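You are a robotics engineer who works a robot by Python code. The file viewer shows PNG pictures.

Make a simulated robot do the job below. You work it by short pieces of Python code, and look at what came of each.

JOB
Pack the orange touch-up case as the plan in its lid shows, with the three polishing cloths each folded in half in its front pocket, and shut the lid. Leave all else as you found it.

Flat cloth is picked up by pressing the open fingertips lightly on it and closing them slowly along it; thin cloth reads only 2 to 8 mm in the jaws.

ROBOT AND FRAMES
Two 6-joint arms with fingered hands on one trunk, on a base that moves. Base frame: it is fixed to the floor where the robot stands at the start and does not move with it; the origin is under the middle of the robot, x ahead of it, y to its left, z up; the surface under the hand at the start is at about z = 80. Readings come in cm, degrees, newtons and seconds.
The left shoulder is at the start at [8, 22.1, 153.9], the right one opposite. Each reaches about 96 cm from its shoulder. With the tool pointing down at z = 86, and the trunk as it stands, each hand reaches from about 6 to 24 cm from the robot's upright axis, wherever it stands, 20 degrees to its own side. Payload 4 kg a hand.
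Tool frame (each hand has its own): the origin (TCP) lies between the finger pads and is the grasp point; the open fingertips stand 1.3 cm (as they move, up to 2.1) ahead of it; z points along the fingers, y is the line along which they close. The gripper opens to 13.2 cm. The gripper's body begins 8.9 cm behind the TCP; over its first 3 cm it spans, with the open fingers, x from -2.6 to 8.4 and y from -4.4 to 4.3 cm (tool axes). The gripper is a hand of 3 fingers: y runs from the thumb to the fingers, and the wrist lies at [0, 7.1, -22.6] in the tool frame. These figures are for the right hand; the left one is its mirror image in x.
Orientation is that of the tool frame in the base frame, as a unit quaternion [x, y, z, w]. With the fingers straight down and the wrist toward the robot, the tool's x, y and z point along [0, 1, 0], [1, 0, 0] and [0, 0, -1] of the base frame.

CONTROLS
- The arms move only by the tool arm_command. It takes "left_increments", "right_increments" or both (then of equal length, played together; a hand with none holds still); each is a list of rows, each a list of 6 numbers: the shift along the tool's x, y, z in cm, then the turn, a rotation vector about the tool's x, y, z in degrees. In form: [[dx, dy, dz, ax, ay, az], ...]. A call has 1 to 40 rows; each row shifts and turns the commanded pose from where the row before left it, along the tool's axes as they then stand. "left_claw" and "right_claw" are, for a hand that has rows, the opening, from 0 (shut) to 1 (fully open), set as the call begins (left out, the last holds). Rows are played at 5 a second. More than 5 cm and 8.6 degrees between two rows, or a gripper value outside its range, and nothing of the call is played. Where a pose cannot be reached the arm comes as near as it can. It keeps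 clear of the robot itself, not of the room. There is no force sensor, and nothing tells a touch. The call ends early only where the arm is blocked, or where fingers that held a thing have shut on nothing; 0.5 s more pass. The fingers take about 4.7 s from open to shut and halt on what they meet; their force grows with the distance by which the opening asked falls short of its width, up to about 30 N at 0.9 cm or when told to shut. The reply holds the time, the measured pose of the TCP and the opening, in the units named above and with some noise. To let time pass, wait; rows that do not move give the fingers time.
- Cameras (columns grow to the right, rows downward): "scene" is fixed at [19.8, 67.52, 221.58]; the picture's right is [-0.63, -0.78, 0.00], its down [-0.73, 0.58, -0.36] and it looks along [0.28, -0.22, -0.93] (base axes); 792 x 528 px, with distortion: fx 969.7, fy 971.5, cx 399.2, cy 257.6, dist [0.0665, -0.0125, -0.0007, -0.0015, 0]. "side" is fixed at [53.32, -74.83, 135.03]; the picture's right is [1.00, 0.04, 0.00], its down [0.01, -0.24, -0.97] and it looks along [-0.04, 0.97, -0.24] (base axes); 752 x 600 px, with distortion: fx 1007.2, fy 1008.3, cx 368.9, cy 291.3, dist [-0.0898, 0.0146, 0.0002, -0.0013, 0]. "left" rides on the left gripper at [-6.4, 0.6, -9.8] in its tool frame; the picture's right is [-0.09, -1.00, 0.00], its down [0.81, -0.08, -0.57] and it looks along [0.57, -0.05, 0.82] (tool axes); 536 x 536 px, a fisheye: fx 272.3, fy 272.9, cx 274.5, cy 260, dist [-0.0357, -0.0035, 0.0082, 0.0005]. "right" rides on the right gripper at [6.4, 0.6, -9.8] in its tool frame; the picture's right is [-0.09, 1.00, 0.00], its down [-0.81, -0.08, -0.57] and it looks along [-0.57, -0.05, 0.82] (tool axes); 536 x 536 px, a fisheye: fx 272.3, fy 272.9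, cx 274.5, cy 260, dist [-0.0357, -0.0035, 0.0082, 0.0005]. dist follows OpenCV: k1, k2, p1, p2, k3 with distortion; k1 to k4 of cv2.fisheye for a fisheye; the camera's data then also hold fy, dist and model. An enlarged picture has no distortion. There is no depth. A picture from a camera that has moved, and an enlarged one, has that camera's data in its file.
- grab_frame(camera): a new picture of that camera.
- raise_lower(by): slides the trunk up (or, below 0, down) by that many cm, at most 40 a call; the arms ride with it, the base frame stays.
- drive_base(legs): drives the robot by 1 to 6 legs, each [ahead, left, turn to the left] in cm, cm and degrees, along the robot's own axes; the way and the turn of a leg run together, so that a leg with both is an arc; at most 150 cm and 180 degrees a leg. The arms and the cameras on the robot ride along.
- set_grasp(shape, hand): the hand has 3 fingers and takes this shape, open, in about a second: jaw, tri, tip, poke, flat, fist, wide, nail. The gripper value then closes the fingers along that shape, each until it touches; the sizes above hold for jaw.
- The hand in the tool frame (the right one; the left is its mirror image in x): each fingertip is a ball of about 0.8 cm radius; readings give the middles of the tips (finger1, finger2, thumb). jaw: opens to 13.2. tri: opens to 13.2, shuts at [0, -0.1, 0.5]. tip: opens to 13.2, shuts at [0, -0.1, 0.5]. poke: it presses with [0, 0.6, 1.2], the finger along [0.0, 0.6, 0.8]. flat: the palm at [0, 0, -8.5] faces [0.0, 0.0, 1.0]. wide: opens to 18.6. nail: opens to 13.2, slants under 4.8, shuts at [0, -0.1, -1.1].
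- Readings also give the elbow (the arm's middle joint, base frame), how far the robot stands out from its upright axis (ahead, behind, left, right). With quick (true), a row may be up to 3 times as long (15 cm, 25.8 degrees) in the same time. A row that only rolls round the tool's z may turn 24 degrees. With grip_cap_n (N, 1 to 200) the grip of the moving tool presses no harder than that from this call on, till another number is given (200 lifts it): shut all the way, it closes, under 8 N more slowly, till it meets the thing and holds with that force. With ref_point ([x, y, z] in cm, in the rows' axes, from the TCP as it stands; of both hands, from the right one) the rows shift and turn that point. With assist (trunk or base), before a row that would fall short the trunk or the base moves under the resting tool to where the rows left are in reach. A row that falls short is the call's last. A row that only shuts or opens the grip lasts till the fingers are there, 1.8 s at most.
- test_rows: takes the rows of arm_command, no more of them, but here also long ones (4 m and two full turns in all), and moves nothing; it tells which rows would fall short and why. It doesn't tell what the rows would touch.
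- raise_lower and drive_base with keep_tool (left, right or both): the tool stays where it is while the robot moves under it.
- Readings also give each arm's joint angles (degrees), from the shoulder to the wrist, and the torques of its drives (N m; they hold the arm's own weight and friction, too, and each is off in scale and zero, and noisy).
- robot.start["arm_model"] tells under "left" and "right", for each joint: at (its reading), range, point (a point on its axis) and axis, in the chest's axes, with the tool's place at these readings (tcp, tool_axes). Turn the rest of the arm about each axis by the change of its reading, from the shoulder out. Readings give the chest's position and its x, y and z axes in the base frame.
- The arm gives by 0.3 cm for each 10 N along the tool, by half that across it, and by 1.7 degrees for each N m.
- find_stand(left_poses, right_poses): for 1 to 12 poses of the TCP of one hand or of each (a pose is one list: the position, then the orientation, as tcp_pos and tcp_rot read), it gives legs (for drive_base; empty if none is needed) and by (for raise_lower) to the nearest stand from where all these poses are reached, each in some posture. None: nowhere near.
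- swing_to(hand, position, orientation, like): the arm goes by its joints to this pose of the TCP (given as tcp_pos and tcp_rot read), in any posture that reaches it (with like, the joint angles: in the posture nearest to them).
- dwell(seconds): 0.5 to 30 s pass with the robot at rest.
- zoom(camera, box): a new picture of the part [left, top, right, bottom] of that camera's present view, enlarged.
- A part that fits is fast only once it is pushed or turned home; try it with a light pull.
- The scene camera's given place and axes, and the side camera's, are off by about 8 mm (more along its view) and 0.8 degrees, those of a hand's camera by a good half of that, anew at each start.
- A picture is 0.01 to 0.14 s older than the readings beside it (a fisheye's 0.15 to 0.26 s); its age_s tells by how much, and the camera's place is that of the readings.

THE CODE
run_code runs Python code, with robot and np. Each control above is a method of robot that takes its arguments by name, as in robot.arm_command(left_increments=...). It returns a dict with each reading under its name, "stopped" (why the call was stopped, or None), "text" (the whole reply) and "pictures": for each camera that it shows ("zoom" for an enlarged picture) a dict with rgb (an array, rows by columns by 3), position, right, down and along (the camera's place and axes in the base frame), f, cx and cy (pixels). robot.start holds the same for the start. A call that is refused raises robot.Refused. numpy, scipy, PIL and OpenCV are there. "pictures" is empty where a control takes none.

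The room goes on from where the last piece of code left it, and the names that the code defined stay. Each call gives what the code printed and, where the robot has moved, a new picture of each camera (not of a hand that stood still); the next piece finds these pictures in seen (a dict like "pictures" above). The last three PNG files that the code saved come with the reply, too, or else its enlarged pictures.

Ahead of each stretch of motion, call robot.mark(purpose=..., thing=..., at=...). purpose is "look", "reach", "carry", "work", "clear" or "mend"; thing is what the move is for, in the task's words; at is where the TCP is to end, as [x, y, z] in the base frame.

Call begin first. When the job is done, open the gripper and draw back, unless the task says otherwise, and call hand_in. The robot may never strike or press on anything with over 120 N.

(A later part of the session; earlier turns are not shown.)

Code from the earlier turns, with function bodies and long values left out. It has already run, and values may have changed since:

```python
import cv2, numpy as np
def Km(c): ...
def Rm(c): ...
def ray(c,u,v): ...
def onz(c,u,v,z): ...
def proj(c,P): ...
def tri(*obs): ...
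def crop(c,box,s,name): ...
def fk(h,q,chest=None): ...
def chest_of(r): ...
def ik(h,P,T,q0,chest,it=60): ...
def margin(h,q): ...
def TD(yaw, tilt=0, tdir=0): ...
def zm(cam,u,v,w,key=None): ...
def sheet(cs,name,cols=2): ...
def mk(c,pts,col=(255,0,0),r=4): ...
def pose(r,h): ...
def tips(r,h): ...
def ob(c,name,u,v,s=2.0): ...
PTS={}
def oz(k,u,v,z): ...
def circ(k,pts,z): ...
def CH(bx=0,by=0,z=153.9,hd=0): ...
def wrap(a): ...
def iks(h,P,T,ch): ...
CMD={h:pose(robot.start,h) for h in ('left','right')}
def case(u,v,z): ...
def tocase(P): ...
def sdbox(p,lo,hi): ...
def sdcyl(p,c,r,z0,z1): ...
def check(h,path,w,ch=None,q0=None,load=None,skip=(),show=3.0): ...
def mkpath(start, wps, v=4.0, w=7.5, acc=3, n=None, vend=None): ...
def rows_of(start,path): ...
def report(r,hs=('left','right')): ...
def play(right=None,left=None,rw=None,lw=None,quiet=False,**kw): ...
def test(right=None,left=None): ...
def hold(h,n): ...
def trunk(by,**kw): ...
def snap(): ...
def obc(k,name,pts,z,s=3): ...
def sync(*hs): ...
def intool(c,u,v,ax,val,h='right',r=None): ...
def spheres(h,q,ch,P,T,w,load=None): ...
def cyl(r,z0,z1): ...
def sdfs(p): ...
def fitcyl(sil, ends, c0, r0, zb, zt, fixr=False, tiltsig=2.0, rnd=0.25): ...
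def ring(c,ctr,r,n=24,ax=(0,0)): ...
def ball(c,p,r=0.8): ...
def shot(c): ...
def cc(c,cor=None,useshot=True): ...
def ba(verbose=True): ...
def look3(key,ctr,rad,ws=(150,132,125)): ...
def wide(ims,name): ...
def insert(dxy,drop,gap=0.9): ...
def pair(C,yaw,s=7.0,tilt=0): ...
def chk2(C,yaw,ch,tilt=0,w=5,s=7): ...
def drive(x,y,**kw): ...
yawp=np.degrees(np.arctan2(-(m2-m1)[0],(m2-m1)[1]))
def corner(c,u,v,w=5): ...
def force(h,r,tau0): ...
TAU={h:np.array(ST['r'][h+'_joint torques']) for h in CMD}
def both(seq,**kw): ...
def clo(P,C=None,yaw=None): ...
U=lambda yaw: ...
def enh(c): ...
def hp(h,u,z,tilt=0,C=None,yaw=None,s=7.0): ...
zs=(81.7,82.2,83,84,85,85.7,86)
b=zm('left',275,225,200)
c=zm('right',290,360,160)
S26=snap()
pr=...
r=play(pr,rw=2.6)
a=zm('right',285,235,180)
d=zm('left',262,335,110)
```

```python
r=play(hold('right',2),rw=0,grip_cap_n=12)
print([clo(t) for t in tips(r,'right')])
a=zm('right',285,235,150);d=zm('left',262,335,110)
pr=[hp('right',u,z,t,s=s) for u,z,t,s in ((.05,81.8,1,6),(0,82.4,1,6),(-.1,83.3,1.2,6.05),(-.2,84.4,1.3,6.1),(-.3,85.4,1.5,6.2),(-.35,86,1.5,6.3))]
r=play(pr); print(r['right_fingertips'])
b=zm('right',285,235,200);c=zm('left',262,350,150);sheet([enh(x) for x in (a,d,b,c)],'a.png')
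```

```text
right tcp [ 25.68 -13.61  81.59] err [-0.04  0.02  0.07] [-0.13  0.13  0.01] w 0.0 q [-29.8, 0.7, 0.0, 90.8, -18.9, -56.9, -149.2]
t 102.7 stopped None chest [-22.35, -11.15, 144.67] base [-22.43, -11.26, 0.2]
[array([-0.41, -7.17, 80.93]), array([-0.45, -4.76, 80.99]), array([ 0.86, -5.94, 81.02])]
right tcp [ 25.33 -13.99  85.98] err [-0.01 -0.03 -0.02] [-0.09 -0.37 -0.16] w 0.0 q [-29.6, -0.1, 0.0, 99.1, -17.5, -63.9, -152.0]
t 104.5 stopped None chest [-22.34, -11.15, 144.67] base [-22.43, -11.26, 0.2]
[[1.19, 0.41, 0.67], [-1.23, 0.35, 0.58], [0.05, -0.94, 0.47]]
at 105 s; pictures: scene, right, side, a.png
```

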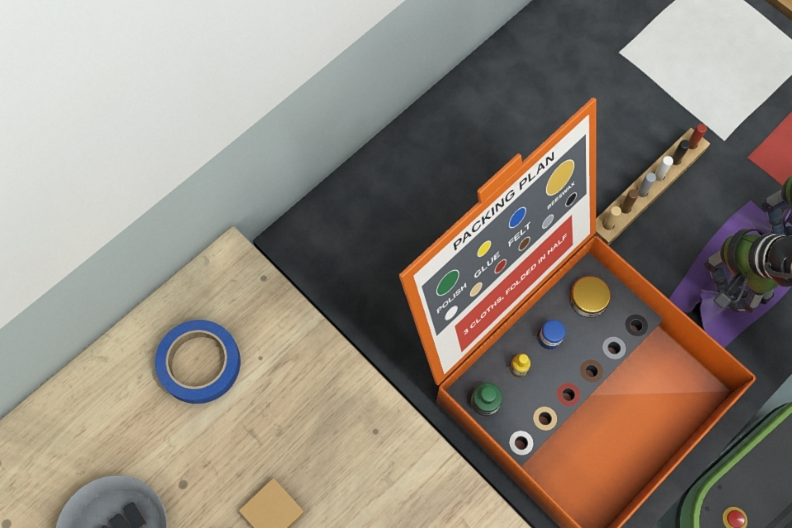

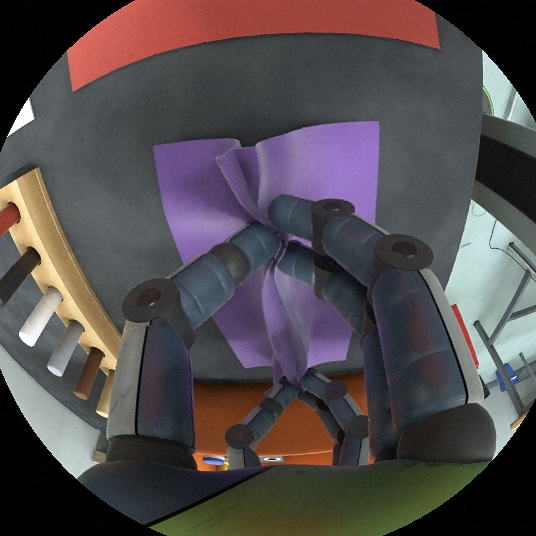

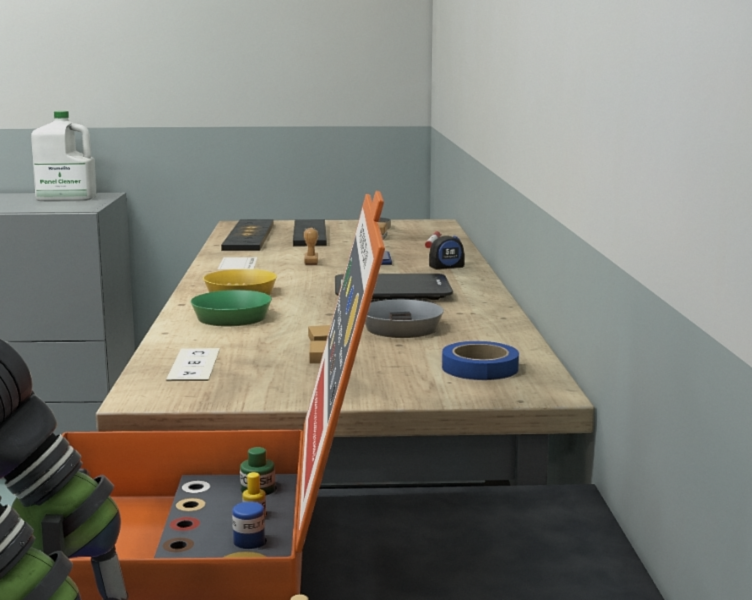

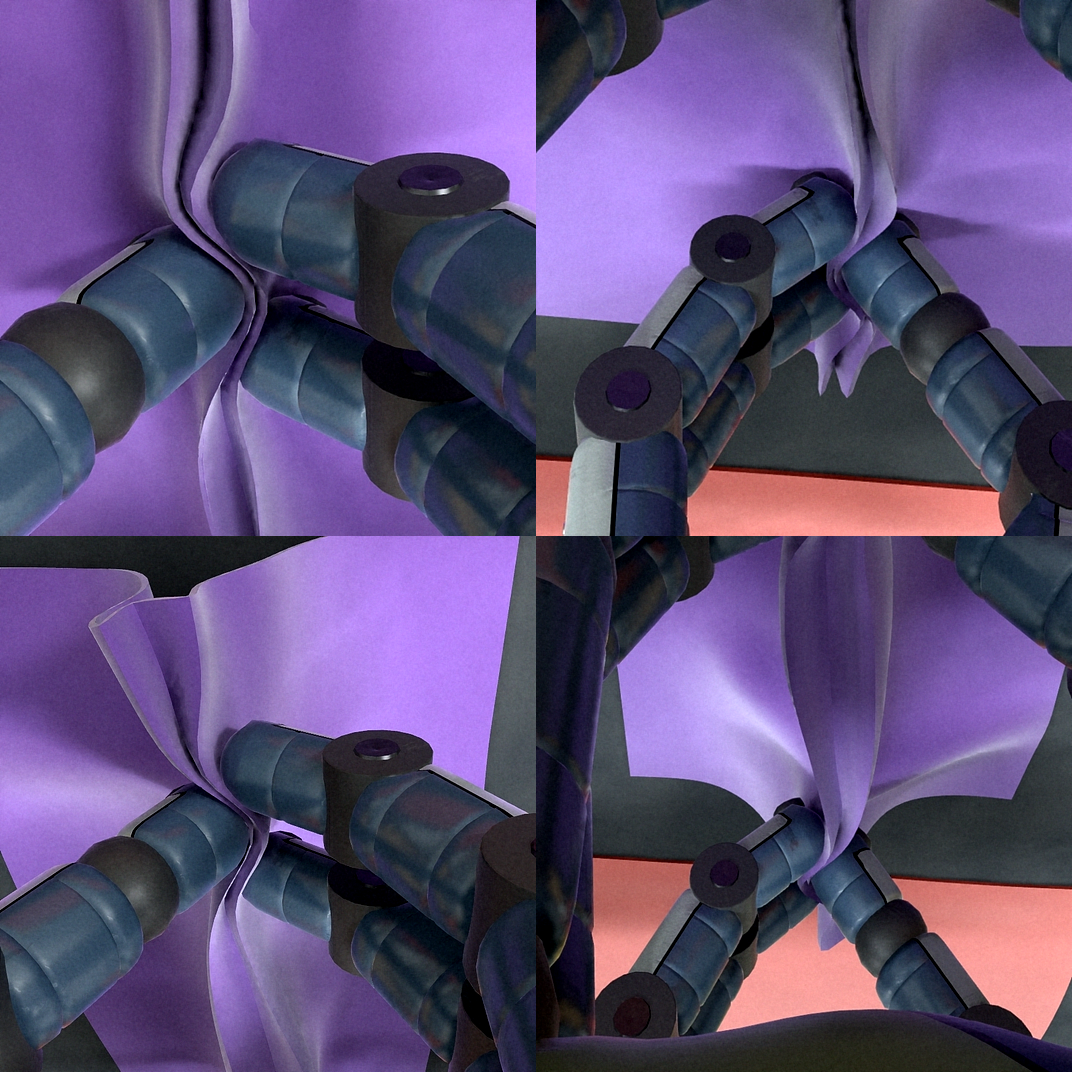

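```python
def path2(wps,s,n=None,v=3.0,w=6,acc=3):
    # wps: (centre, yaw, tilt); both hands move together
    P={h:mkpath(CMD[h],[pair(c,y,s,t)[h] for c,y,t in wps],v=v,w=w,acc=acc,n=n) for h in CMD}
    if n is None and len(P['left'])!=len(P['right']): return path2(wps,s,max(len(p) for p in P.values()),v,w,acc)
    return P
def go2(P,w=0,chk=True,**kw):
    if chk:
        for h in P: check(h,P[h],w,show=2)
    return play(P['right'],P['left'],**kw)
robot.mark(purpose='carry',thing='purple polishing cloth',at=[23,16.7,84])
SP=6.85; c0=(CMD['left'][0]+CMD['right'][0])/2; print(c0)
P=path2([((c0[0],c0[1],92),yawp,1),((21.5,c0[1],98),4.8,0),((17,c0[1],100.7),5,0)],SP,v=2.2)
r=go2(P)
for h in CMD: print(h,r[h+'_fingertips'])
```

```text
[24.82 -7.33 86.  ]
left 11 rows; ik err 0.00 margin 12 at 10 max dq 4.3 end q [ -26.  -11.    0.  135.  -19.  -89. -155.] {}
right 11 rows; ik err 0.01 margin 16 at 5 max dq 4.2 end q [ -36.   -4.    0.  128.  -20.  -89. -155.] {}
right tcp [ 17.55 -14.14 100.7 ] err [-0.05  0.01  0.  ] [-0.24 -0.09 -0.38] w 0.0 q [-36.8, -4.5, 0.0, 129.1, -20.3, -89.3, -154.2]
left tcp [ 16.39  -0.5  100.69] err [-0.01  0.   -0.01] [ 0.25 -0.07 -0.06] w 0.0 q [-27.0, -11.5, 0.0, 135.7, -20.1, -88.8, -154.2]
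t 107.1 stopped None chest [-22.42, -11.15, 144.67] base [-22.43, -11.26, 0.2]
left [[-1.2, 0.79, 0.64], [1.15, 1.31, 0.41], [0.03, -0.52, 0.39]]
right [[1.19, 0.41, 0.67], [-1.23, 0.35, 0.58], [0.05, -0.94, 0.47]]
at 107 s; pictures: scene, right, left, side
```

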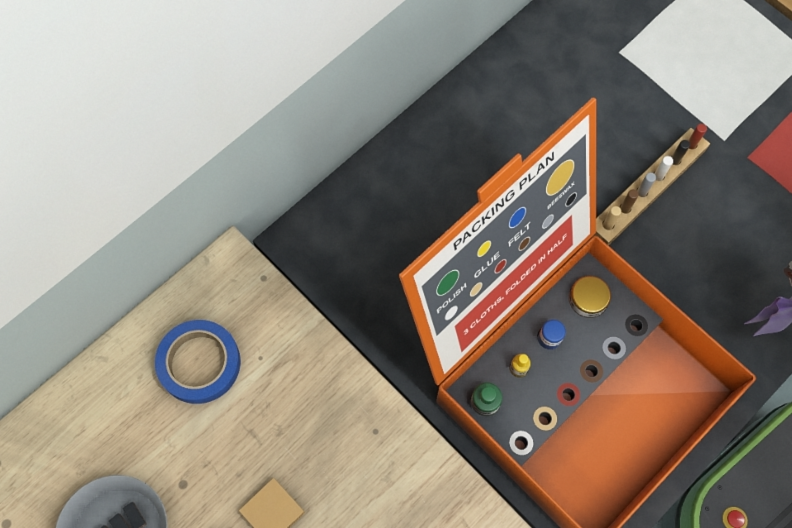

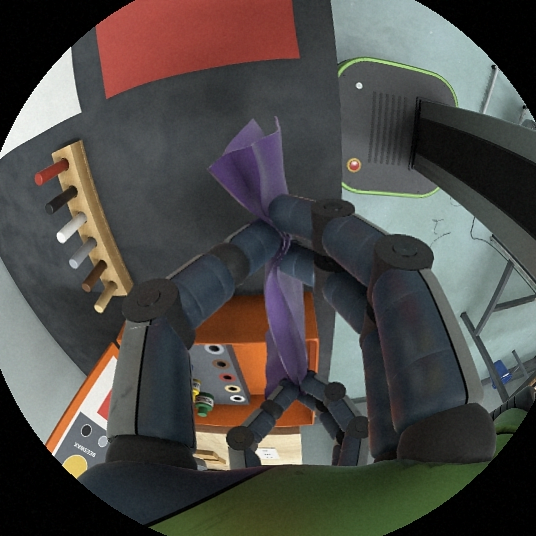

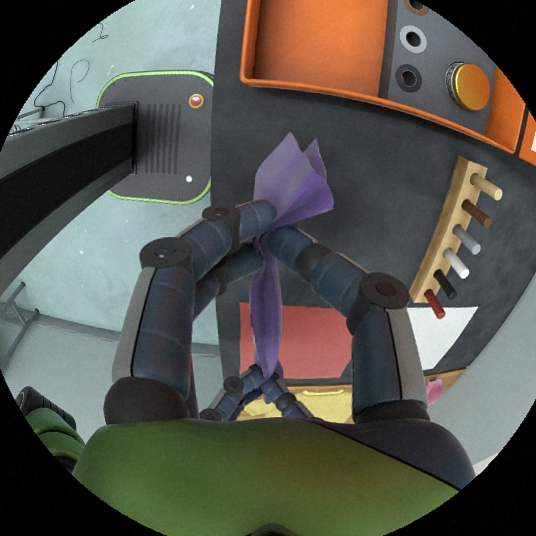

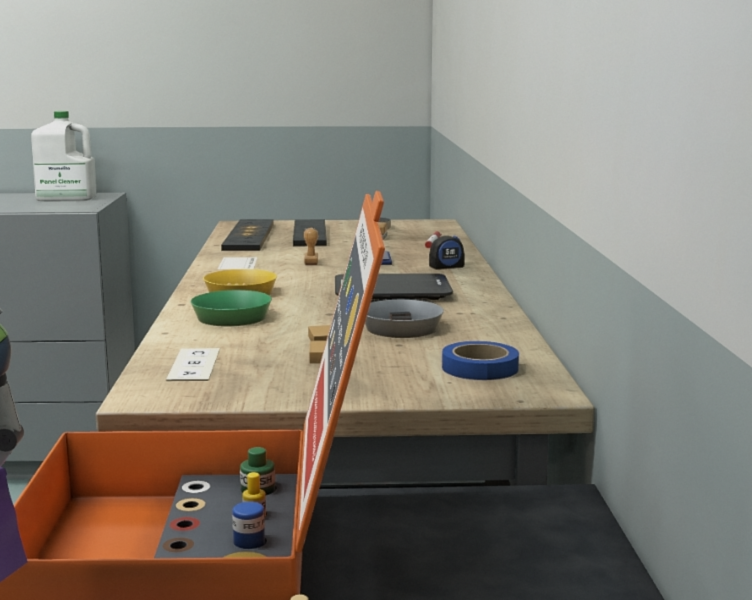

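```python
S28=snap()
c1=tri((cc(S28['left']),290,131),(cc(S28['scene']),744,322));c2=tri((cc(S28['left']),316,138),(cc(S28['scene']),754,335))
c3=tri((cc(S28['left']),316,138),(cc(S28['scene']),744,322));c4=tri((cc(S28['left']),290,131),(cc(S28['scene']),754,335))
print(c1,c2,c3,c4)
good=[c for c in (c1,c2,c3,c4) if max(c[1])<0.4]
if good and min(c[0][2] for c in good)>90.0:
    r=drive(-22.4,18.8); sync()
```

```text
(array([18.09,  3.21, 90.09]), [1.26, 1.26]) (array([17.79,  4.1 , 92.88]), [0.73, 0.73]) (array([19.07,  3.34, 90.77]), [0.27, 0.27]) (array([16.96,  3.55, 90.76]), [0.17, 0.17])
left tcp [ 16.44  29.23 100.73] err [ 0.39 -0.18  0.03] [-0.16 -0.01  0.14] w 0.0 q [-26.8, -11.6, 0.0, 135.9, -19.7, -88.8, -154.2]
right tcp [ 17.63  15.6  100.7 ] err [ 0.43 -0.16  0.  ] [-0.4  -0.1  -0.18] w 0.0 q [-36.8, -4.5, 0.0, 129.1, -20.2, -89.3, -154.2]
t 112.9 stopped None chest [-22.31, 18.62, 144.67] base [-22.82, 18.79, -0.0]
at 113 s; pictures: scene, right, left, side
```

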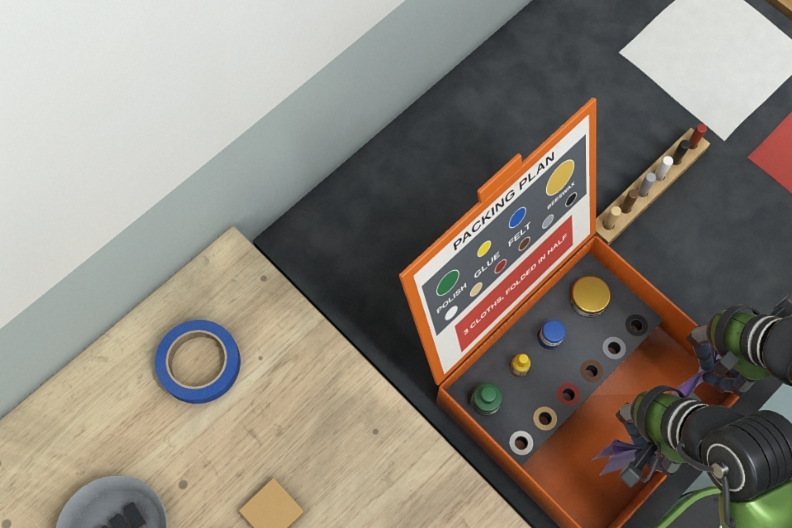

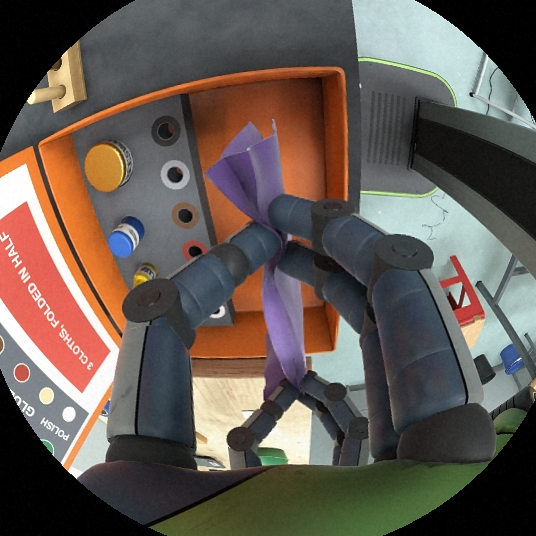

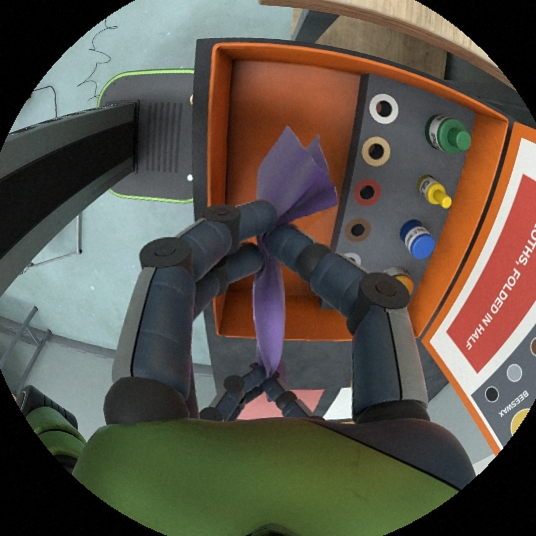

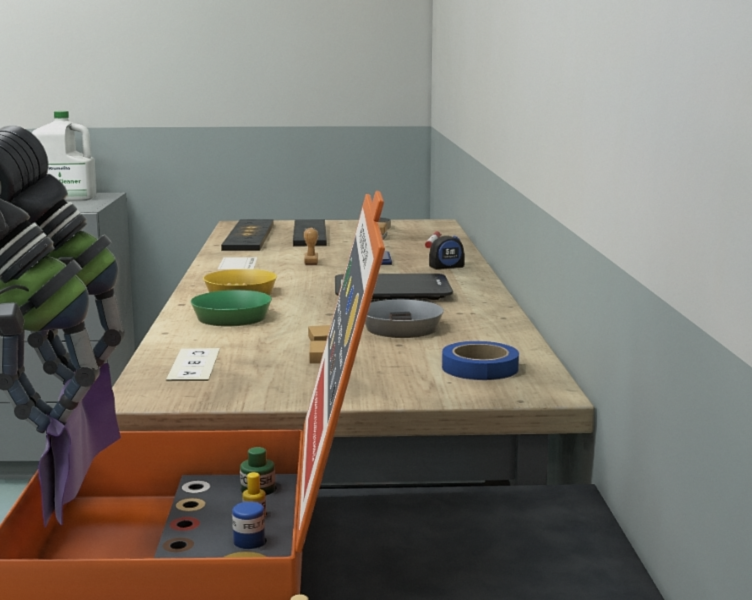

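```python
S29=snap()
for a_,b_ in (((276,118),(46,524)),((252,119),(61,525))): p,e=tri((cc(S29['right']),*a_),(cc(S29['side']),*b_)); print('right corner',tocase(p),e)
p,e=tri((cc(S29['right']),208,168),(cc(S29['side']),64,424));print('right tip',tocase(p),e)
for a_,b_ in (((318,135),(119,436)),((288,126),(104,440))): p,e=tri((cc(S29['left']),*a_),(cc(S29['side']),*b_)); print('left corner',tocase(p),e)
for a_,b_ in (((318,135),(591,460)),((288,126),(600,474))): p,e=tri((cc(S29['left']),*a_),(cc(S29['scene']),*b_)); print('left corner',tocase(p),e)
for h in CMD: print(h,tocase(CMD[h][0]))
a=zm('side',90,440,230);wide([enh(a)],'a.png')
```

```text
right corner [ 4.73  3.7  90.86] [0.15, 0.15]
right corner [ 6.32  3.56 90.83] [0.06, 0.06]
right tip [  7.2    4.33 100.94] [0.03, 0.03]
left corner [ 7.72 25.64 91.29] [0.08, 0.08]
left corner [ 5.67 26.03 90.61] [0.08, 0.08]
left corner [ 7.76 25.65 91.88] [0.1, 0.1]
left corner [ 5.65 26.   91.25] [0.13, 0.13]
left [  5.    21.68 100.73]
right [  5.    8.  100.7]
at 114 s; pictures: a.png
```

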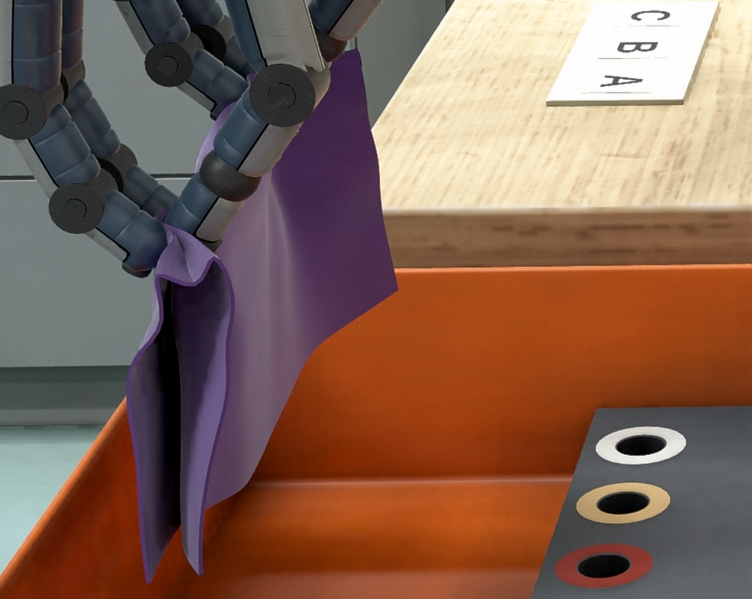

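```python
def laypath(hang,floor=80.55,u0=2.0,uend=11.0,zend=84.3,vc=15.5,s=6.85,tilt=15):
    zt=floor+hang
    A=path2([(case(3.2,vc,zt+5),5,tilt*.5),(case(u0,vc,zt+0.8),5,tilt*.9)],s,v=2.0,acc=2)
    n=11; f=np.linspace(0,1,n+1)[1:]; f=np.interp(f,[0,.2,.85,1],[0,.13,.93,1])
    du=uend-u0; dz=zt+0.8-zend
    for x in f:
        pp=pair(case(u0+du*(x**1.1),vc,zt+0.8-dz*(1-(1-x)**1.25)),5,s,tilt*(.9+.1*x))
        for h in A: A[h].append(pp[h])
    return A
P=laypath(9.9)
print(np.array([tocase(p[0]) for p in P['right']])[:,[0,2]].T)
for h in P: check(h,P[h],0,show=2); check(h,P[h][-1:],2,show=2)
```

```text
[[  4.83   4.33   3.69   3.09   2.52   2.13   2.     2.4    2.86   3.7    4.67   5.68   6.71   7.77   8.84   9.93  10.58  11.  ]
 [100.24  98.85  96.98  95.08  93.17  91.73  91.25  90.74  90.24  89.4   88.5   87.64  86.82  86.06  85.35  84.74  84.43  84.3 ]]
left 18 rows; ik err 0.01 margin 12 at 0 max dq 3.0 end q [ -16.   -1.    0.   99.   -9.  -74. -159.] {'walls': (1.1, 'finger', 7), 'foam': (0.9, 'finger', 17)}
left 1 rows; ik err 0.00 margin 13 at 0 max dq 0 end q [ -16.   -1.    0.   99.   -9.  -74. -159.] {'foam': (0.4, 'finger', 0)}
right 18 rows; ik err 0.01 margin 17 at 17 max dq 2.9 end q [ -29.    7.    0.   90.  -10.  -74. -155.] {'walls': (1.1, 'finger', 7), 'foam': (0.9, 'finger', 17)}
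right 1 rows; ik err 0.00 margin 17 at 0 max dq 0 end q [ -29.    7.    0.   90.  -10.  -74. -155.] {'foam': (0.4, 'finger', 0)}
at 114 s; pictures: none, as the robot has not moved
```

```python
P=laypath(9.9,u0=1.7)
r=go2(P)
a=zm('right',300,200,260);b=zm('left',255,200,260);wide([enh(a),enh(b)],'a.png')
```

```text
left 18 rows; ik err 0.01 margin 12 at 0 max dq 2.8 end q [ -16.   -1.    0.   99.   -9.  -74. -159.] {'walls': (0.9, 'finger', 7), 'foam': (0.9, 'finger', 17)}
right 18 rows; ik err 0.01 margin 17 at 17 max dq 3.0 end q [ -29.    7.    0.   90.  -10.  -74. -155.] {'walls': (0.9, 'finger', 7), 'foam': (0.9, 'finger', 17)}
right tcp [23.5  16.72 84.34] err [-0.05 -0.06  0.04] [0.09 0.06 0.06] w 0.0 q [-28.8, 5.9, 0.0, 91.0, -10.1, -73.8, -155.5]
left tcp [22.35 30.32 84.27] err [-0.01 -0.1  -0.03] [-0.16 -0.36 -0.15] w 0.0 q [-16.1, -1.9, 0.0, 99.8, -9.1, -74.0, -158.4]
t 117.8 stopped None chest [-22.21, 18.48, 144.67] base [-22.82, 18.78, -0.0]
at 118 s; pictures: scene, right, left, side, a.png
```

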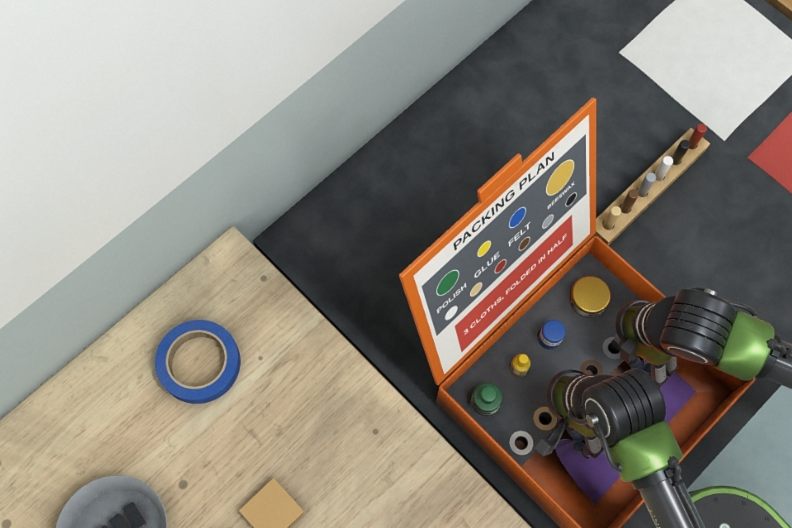

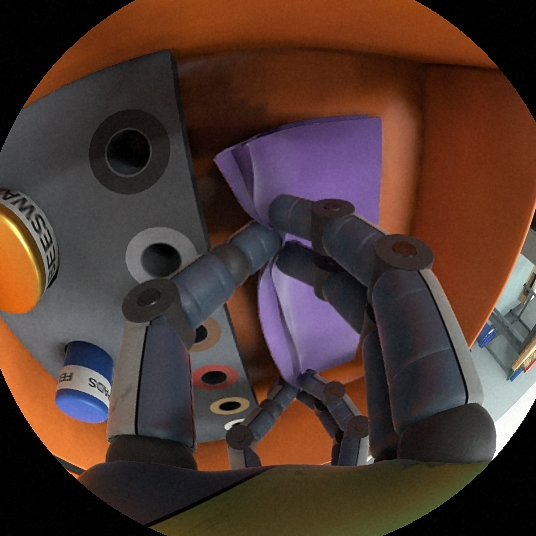

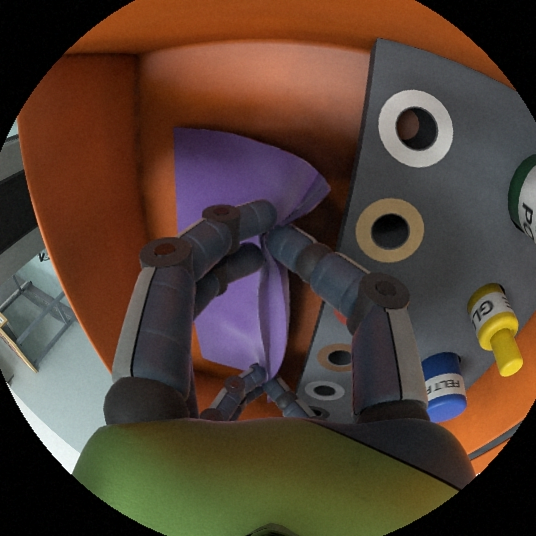

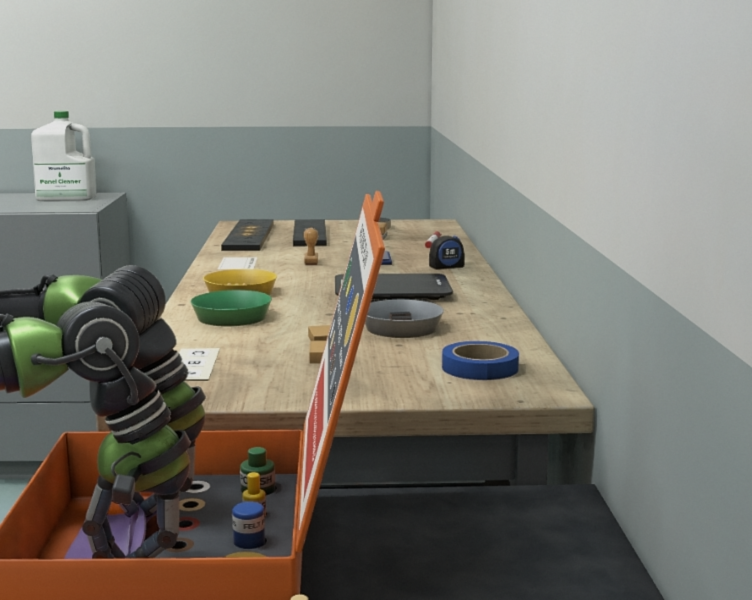

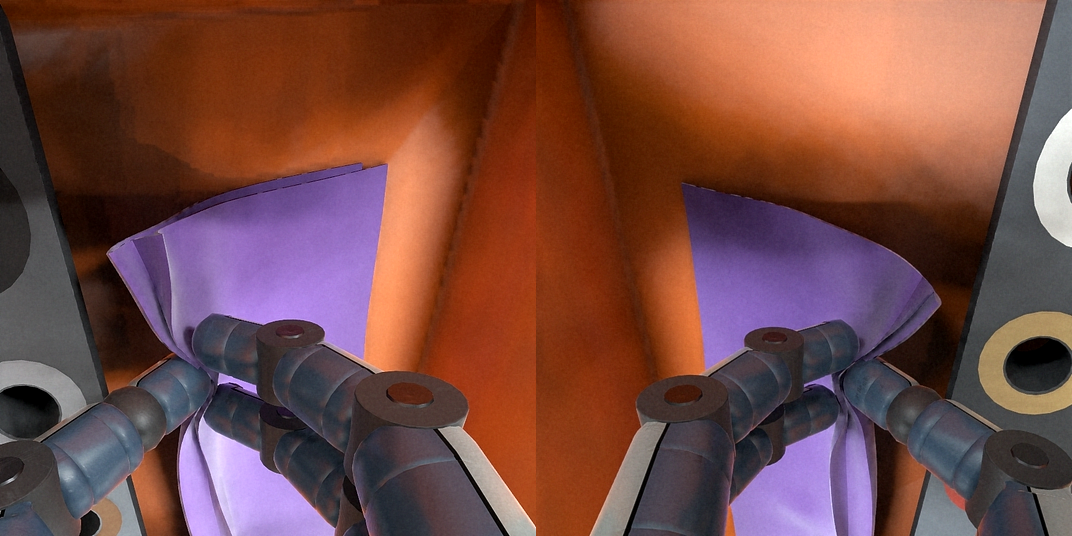

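```python
robot.mark(purpose='clear',thing='purple polishing cloth',at=[24,16.7,94])
r=play(hold('right',1),hold('left',1),rw=2.0,lw=2.0)
P=path2([(case(11.3,15.5,87),5,12),(case(12,15.5,93.5),5,0)],7.0,v=2.2,acc=2)
r=go2(P,2)
S31=snap()
a=zm('right',300,200,260);b=zm('left',255,200,260);wide([enh(a),enh(b)],'a.png')
```

```text
right tcp [23.49 16.67 84.35] err [-0.06 -0.11  0.05] [ 0.11 -0.11  0.14] w 1.97 q [-28.7, 5.8, 0.0, 91.0, -10.1, -73.7, -155.5]
left tcp [22.32 30.33 84.37] err [-0.04 -0.09  0.07] [ 0.14  0.13 -0.2 ] w 1.94 q [-16.2, -1.5, 0.0, 99.5, -9.2, -74.7, -158.4]
t 119.2 stopped None chest [-22.29, 18.47, 144.67] base [-22.82, 18.78, -0.0]
left 6 rows; ik err 0.01 margin 13 at 1 max dq 4.9 end q [ -18.   -7.    0.  118.  -15.  -74. -157.] {'foam': (0.5, 'finger', 0)}
right 6 rows; ik err 0.01 margin 17 at 1 max dq 5.1 end q [ -32.    1.    0.  110.  -17.  -75. -154.] {'foam': (0.5, 'finger', 0)}
right tcp [24.56 16.62 93.5 ] err [-0.   -0.09  0.  ] [-0.01  0.16  0.11] w 2.04 q [-31.7, 0.6, 0.0, 110.8, -17.3, -75.1, -154.5]
left tcp [23.36 30.54 93.51] err [ 0.02 -0.12  0.01] [ 0.25 -0.07 -0.06] w 2.04 q [-19.2, -7.0, 0.0, 118.7, -16.0, -74.7, -156.9]
t 121.2 stopped None chest [-22.25, 18.47, 144.67] base [-22.82, 18.78, -0.0]
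at 121 s; pictures: scene, right, left, side, a.png
```

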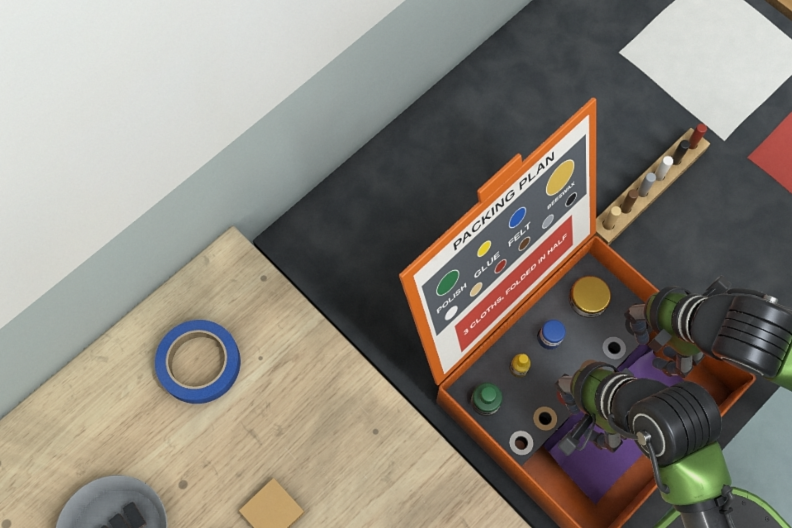

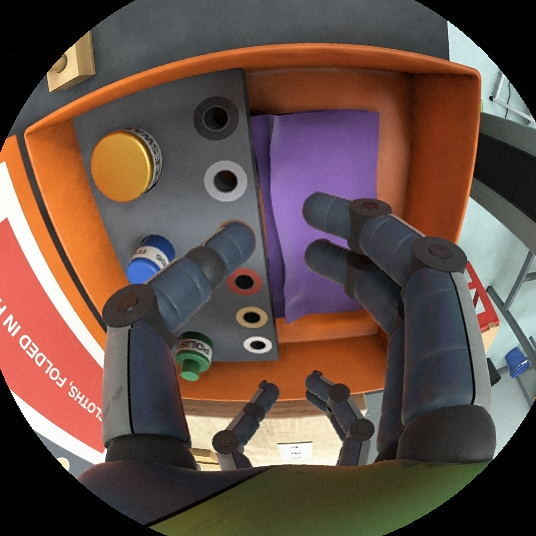

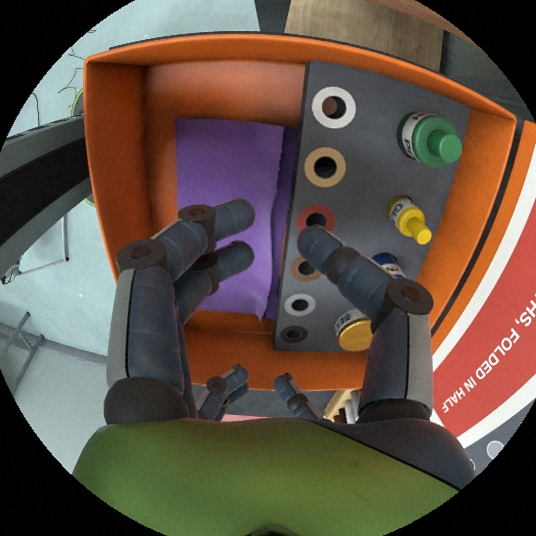

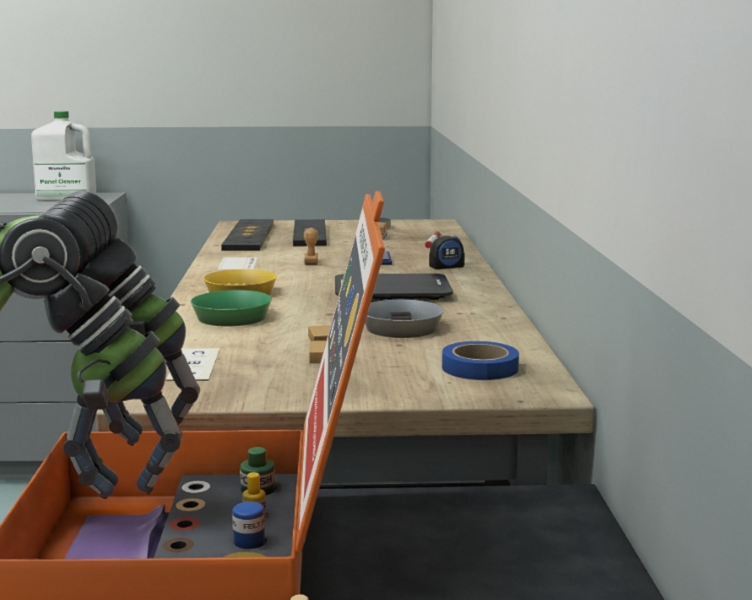

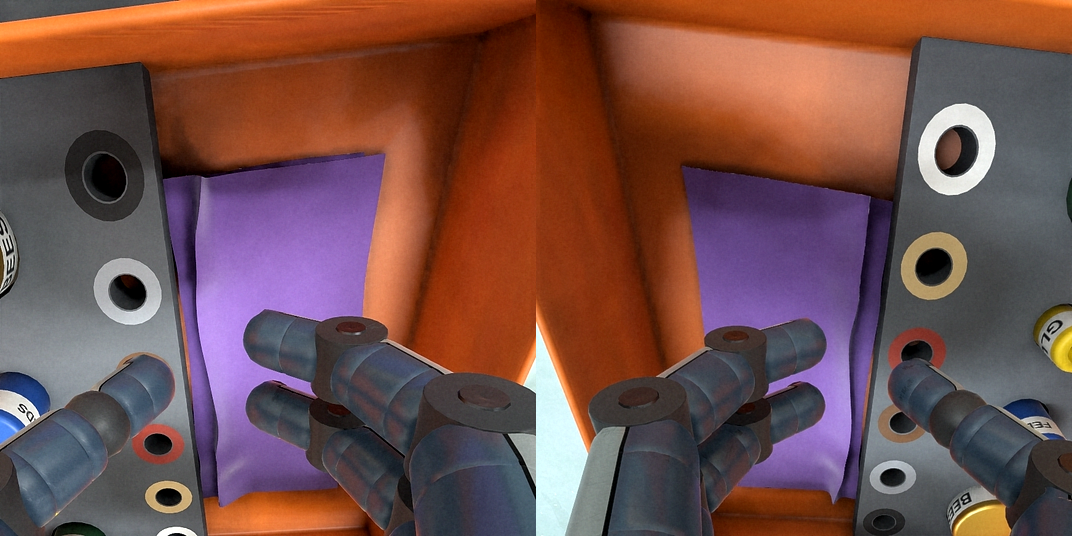

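```python
for cam,pts in (('right',[(379,111),(371,110),(273,115),(252,114)]),('left',[(176,119),(283,126),(297,128)])):
    for p in pts: print(cam,p,tocase(oz(S31[cam],*p,80.8)),tocase(oz(S31[cam],*p,82.3)))
a=zm('side',120,530,125);b=zm('scene',590,465,132);wide([a,b],'a.png')
a=zm('right',290,300,90);b=zm('left',250,305,90);c=zm('right',365,118,60);d=zm('left',185,125,60);sheet([enh(x) for x in (a,b,c,d)],'b.png')
```

```text
right (379, 111) [ 3.66  3.59 80.8 ] [ 4.75  3.48 82.3 ]
right (371, 110) [ 4.21  3.55 80.8 ] [ 5.23  3.44 82.3 ]
right (273, 115) [ 9.73  3.62 80.8 ] [10.11  3.5  82.3 ]
right (252, 114) [10.72  3.45 80.8 ] [10.99  3.35 82.3 ]
left (176, 119) [ 3.53 27.45 80.8 ] [ 4.55 27.61 82.3 ]
left (283, 126) [ 9.99 27.32 80.8 ] [10.32 27.5  82.3 ]
left (297, 128) [10.72 27.31 80.8 ] [10.97 27.49 82.3 ]
at 121 s; pictures: a.png, b.png
```

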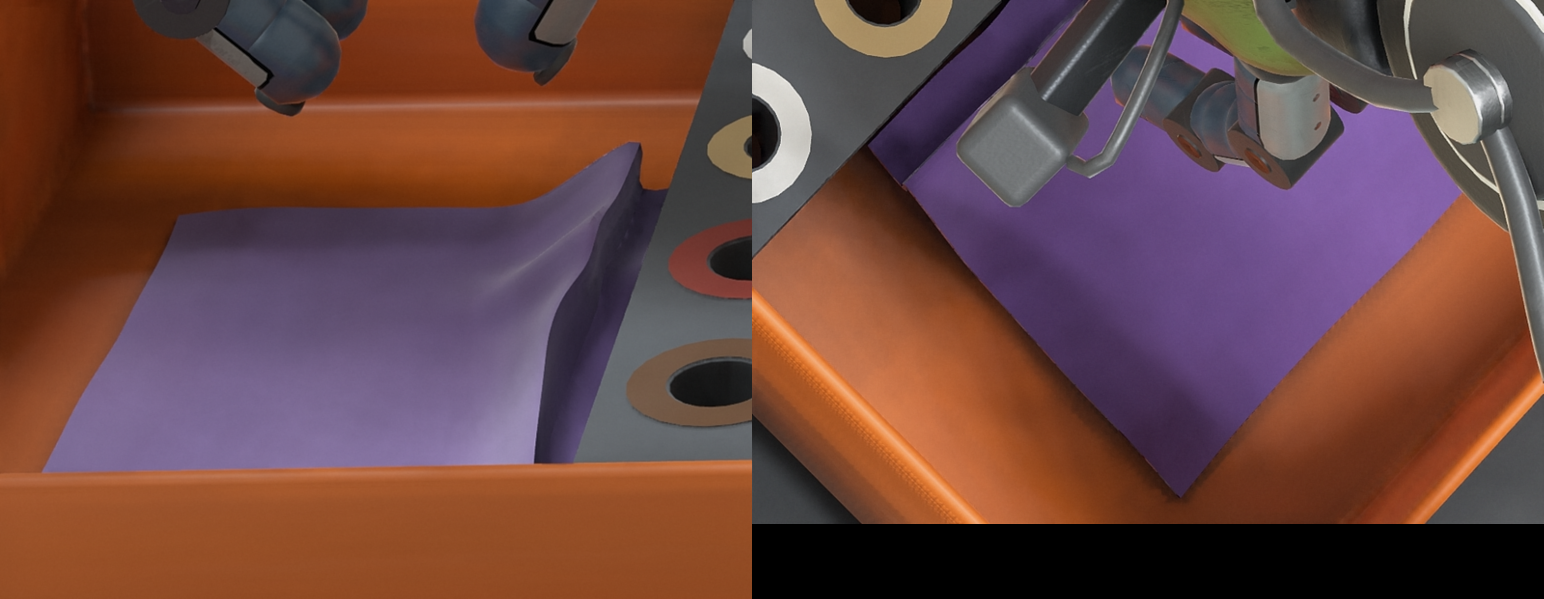

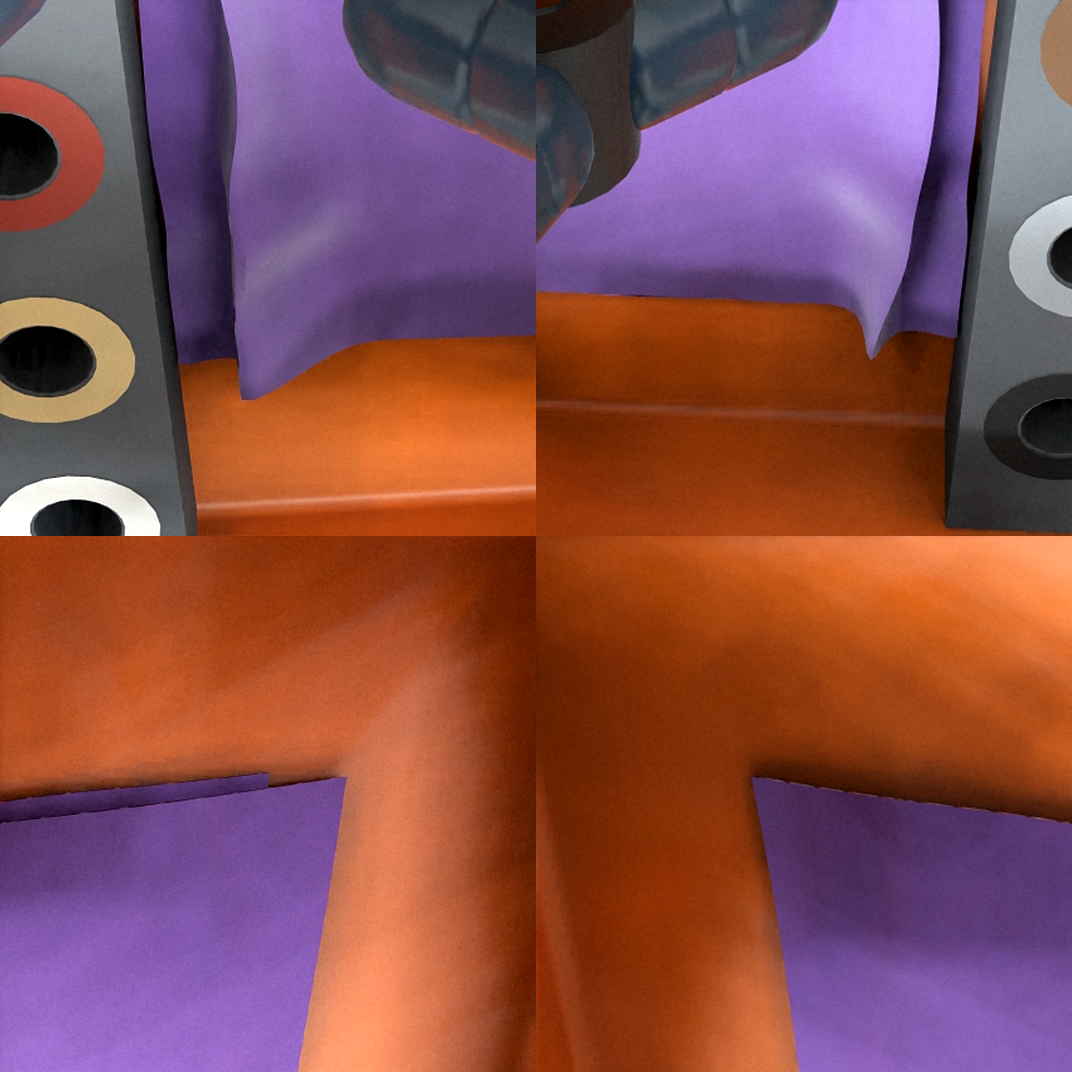

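```python
S31=snap(); print(S31['right']['position'])
for cam,pts in (('right',[(379,111),(371,110),(273,115),(252,114)]),('left',[(176,119),(283,126),(297,128)])):
    for p in pts: print(cam,p,tocase(oz(S31[cam],*p,80.8)),tocase(oz(S31[cam],*p,82.3)))
print('lip L',tocase(tri((cc(S31['left']),283,126),(cc(S31['right']),287,323))[0]),'lip R',tocase(tri((cc(S31['right']),273,115),(cc(S31['left']),263,321))[0]))
print(oz('r17p',495,353,80.1)); 
RC=np.array([PTS['red_a'],PTS['red_b'],PTS['red_c'],PTS['red_d']]);print(RC,np.linalg.norm(RC-np.roll(RC,1,0),axis=1))
```

```text
[ 24.41  10.19 103.34]
right (379, 111) [ 3.02  3.89 80.8 ] [ 3.59  3.79 82.3 ]
right (371, 110) [ 3.74  3.84 80.8 ] [ 4.26  3.75 82.3 ]
right (273, 115) [11.83  4.11 80.8 ] [11.81  4.   82.3 ]
right (252, 114) [13.47  3.85 80.8 ] [13.35  3.75 82.3 ]
left (176, 119) [ 3.06 26.93 80.8 ] [ 3.59 27.06 82.3 ]
left (283, 126) [12.36 26.47 80.8 ] [12.3  26.64 82.3 ]
left (297, 128) [13.55 26.42 80.8 ] [13.41 26.58 82.3 ]
lip L [12.32 26.57 81.7 ] lip R [11.96  4.07 81.47]
[12.83  3.01 80.1 ]
[[ 38.22 -22.75  80.1 ]
 [ 39.37 -46.17  80.1 ]
 [ 17.07 -47.32  80.1 ]
 [ 15.04 -24.45  80.1 ]] [23.24 23.45 22.33 22.96]
at 121 s; pictures: none, as the robot has not moved
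```

```python
m1=(RC[0]+RC[3])/2; m2=(RC[1]+RC[2])/2; Cp=(m1+m2)/2; Cp[2]=0; yawp=np.degrees(np.arctan2(-(m1-m2)[0],(m1-m2)[1])); print(Cp,yawp)
robot.mark(purpose='reach',thing='red polishing cloth',at=[27.9,-42.2,81.5])
r=drive(-22.4,-38.8); sync()
P=path2([((Cp[0],Cp[1],86),yawp,1.5),((Cp[0],Cp[1],82.6),yawp,1.8)],7.0,v=2.2,acc=2.5)
r=go2(P,3,rw=3.0,lw=3.0)
TAU={h:np.array(r[h+'_joint torques']) for h in CMD}
for h in CMD: print(h,[clo(t) for t in tips(r,h)])
```

```text
[ 27.42 -35.18   0.  ] 3.9290659595236996
left tcp [ 23.62 -26.6   93.52] err [-0.58  0.33  0.02] [ 0.08 -0.08 -0.08] w 2.04 q [-19.2, -7.0, 0.0, 118.7, -16.0, -74.8, -156.9]
right tcp [ 24.74 -40.54  93.5 ] err [-0.61  0.34  0.  ] [-0.08  0.08  0.08] w 2.04 q [-31.7, 0.6, 0.0, 110.7, -17.3, -75.1, -154.5]
t 124.6 stopped None chest [-22.06, -38.38, 144.68] base [-22.02, -38.57, -0.3]
left 8 rows; ik err 0.01 margin 15 at 0 max dq 4.5 end q [ -19.   -2.    0.   95.  -16.  -59. -153.] {'table': (1.1, 'finger', 7)}
right 8 rows; ik err 0.01 margin 17 at 2 max dq 3.8 end q [ -27.    4.    0.   89.  -16.  -58. -153.] {'table': (1.1, 'finger', 7)}
right tcp [ 27.9  -42.29  82.6 ] err [-0.   -0.13  0.  ] [-0.09 -0.34 -0.04] w 3.03 q [-27.1, 2.7, 0.0, 90.3, -16.7, -57.9, -152.7]
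left tcp [ 26.93 -28.31  82.6 ] err [-0.01 -0.12  0.  ] [-0.01 -0.1   0.21] w 3.03 q [-19.2, -2.4, 0.0, 96.1, -17.0, -58.8, -152.1]
t 126.8 stopped None chest [-21.99, -38.57, 144.67] base [-22.01, -38.59, -0.3]
left [array([-2.39,  8.17, 82.18]), array([-2.35,  5.64, 82.22]), array([ 2.39,  6.86, 82.13])]
right [array([-2.28, -8.27, 82.2 ]), array([-2.29, -5.96, 82.24]), array([ 2.33, -7.15, 82.11])]
at 127 s; pictures: scene, right, left, side
```

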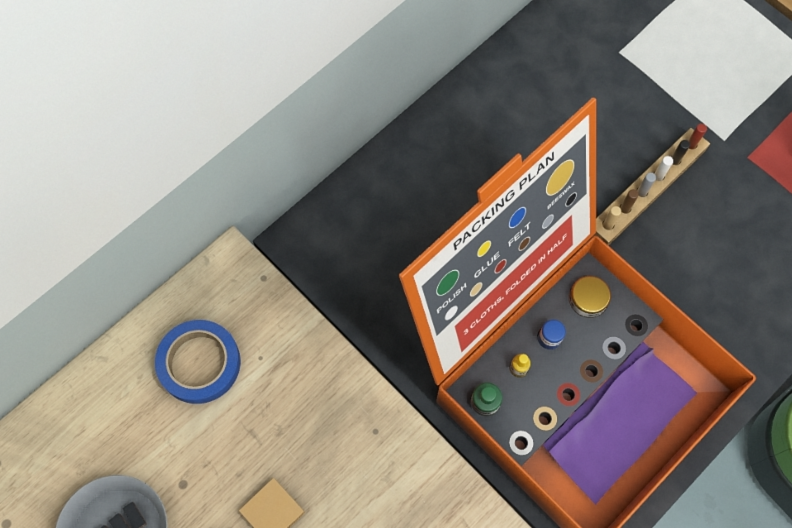

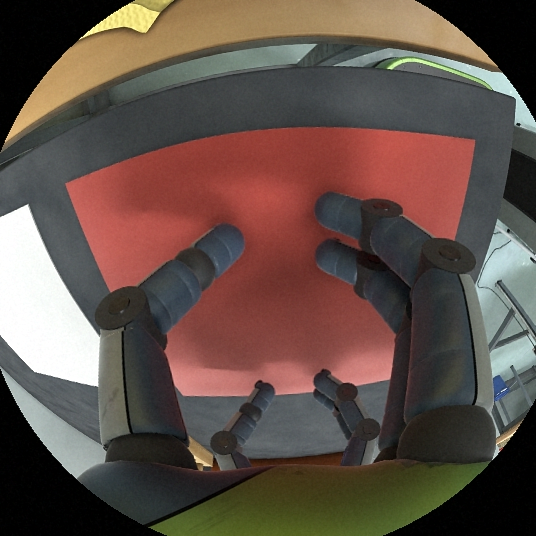

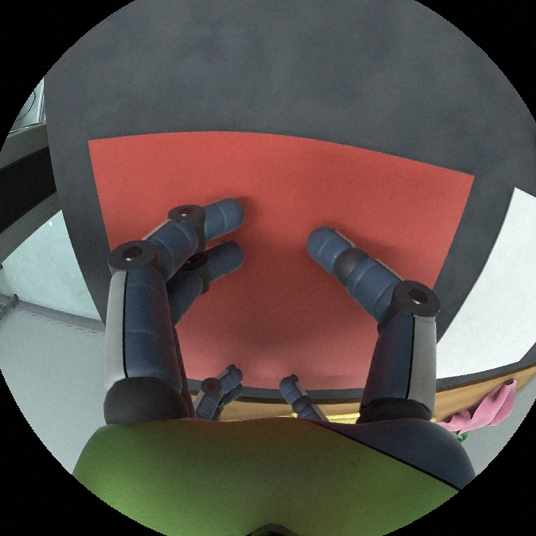

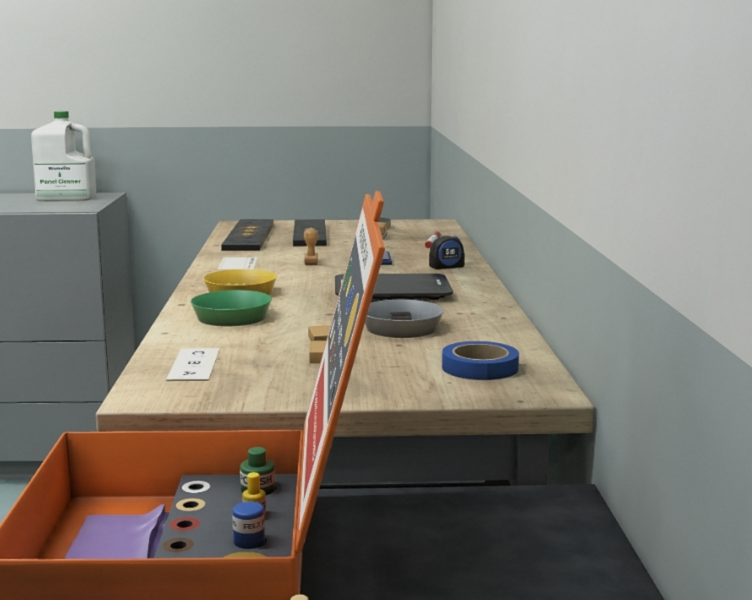

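```python
S33=snap()
def midline(S,lp,rp):
    L_=[oz(S['left'],*corner(S['left'],*p),80.1) for p in lp]; R_=[oz(S['right'],*corner(S['right'],*p),80.1) for p in rp]
    a=(L_[0]+L_[1])/2; b=(R_[0]+R_[1])/2; print(np.array(L_+R_),np.linalg.norm(L_[0]-L_[1]),np.linalg.norm(R_[0]-R_[1]),np.linalg.norm(a-b))
    C=(a+b)/2; C[2]=0; return C,float(np.degrees(np.arctan2(-(a-b)[0],(a-b)[1])))
Cp,yawp=midline(S33,[(88,141),(475,176)],[(65,184),(475,139)]); print(Cp,yawp)
print('white corners',oz(S33['right'],*corner(S33['right'],28,204),80.1),oz(S33['left'],*corner(S33['left'],514,187),80.1))
r=both([pair([Cp[0],Cp[1],z],yawp,7.0,1.8) for z in (82.3,81.95,81.65,81.48,81.42)])
for h in CMD: print(h,[clo(t) for t in tips(r,h)],force(h,r,TAU[h])[0])
```

```text
[[ 15.22 -24.37  80.1 ]
 [ 37.95 -22.68  80.1 ]
 [ 39.84 -45.64  80.1 ]
 [ 16.89 -47.35  80.1 ]] 22.791050055177067 23.00987671865778 23.042018765262505
[ 27.47 -35.01   0.  ] 4.428064489057947
white corners [ 44.18 -45.02  80.1 ] [ 42.17 -22.04  80.1 ]
right tcp [ 28.04 -42.12  81.6 ] err [ 0.03 -0.13  0.18] [ 0.23 -0.01  0.03] w 3.03 q [-26.9, 3.2, 0.0, 88.1, -16.2, -56.2, -152.9]
left tcp [ 26.98 -28.13  81.57] err [ 0.05 -0.1   0.15] [ 0.15 -0.09  0.03] w 3.03 q [-19.0, -2.2, 0.0, 94.1, -17.4, -57.2, -151.4]
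t 127.8 stopped None chest [-22.02, -38.57, 144.68] base [-22.01, -38.59, -0.3]
left [array([-2.32,  8.2 , 81.15]), array([-2.29,  5.67, 81.19]), array([ 2.46,  6.87, 81.1 ])] [-1.46  1.36  2.89]
right [array([-2.26, -8.27, 81.21]), array([-2.27, -5.96, 81.26]), array([ 2.35, -7.15, 81.1 ])] [-1.03 -1.45  5.34]
at 128 s; pictures: scene, right, left, side
```

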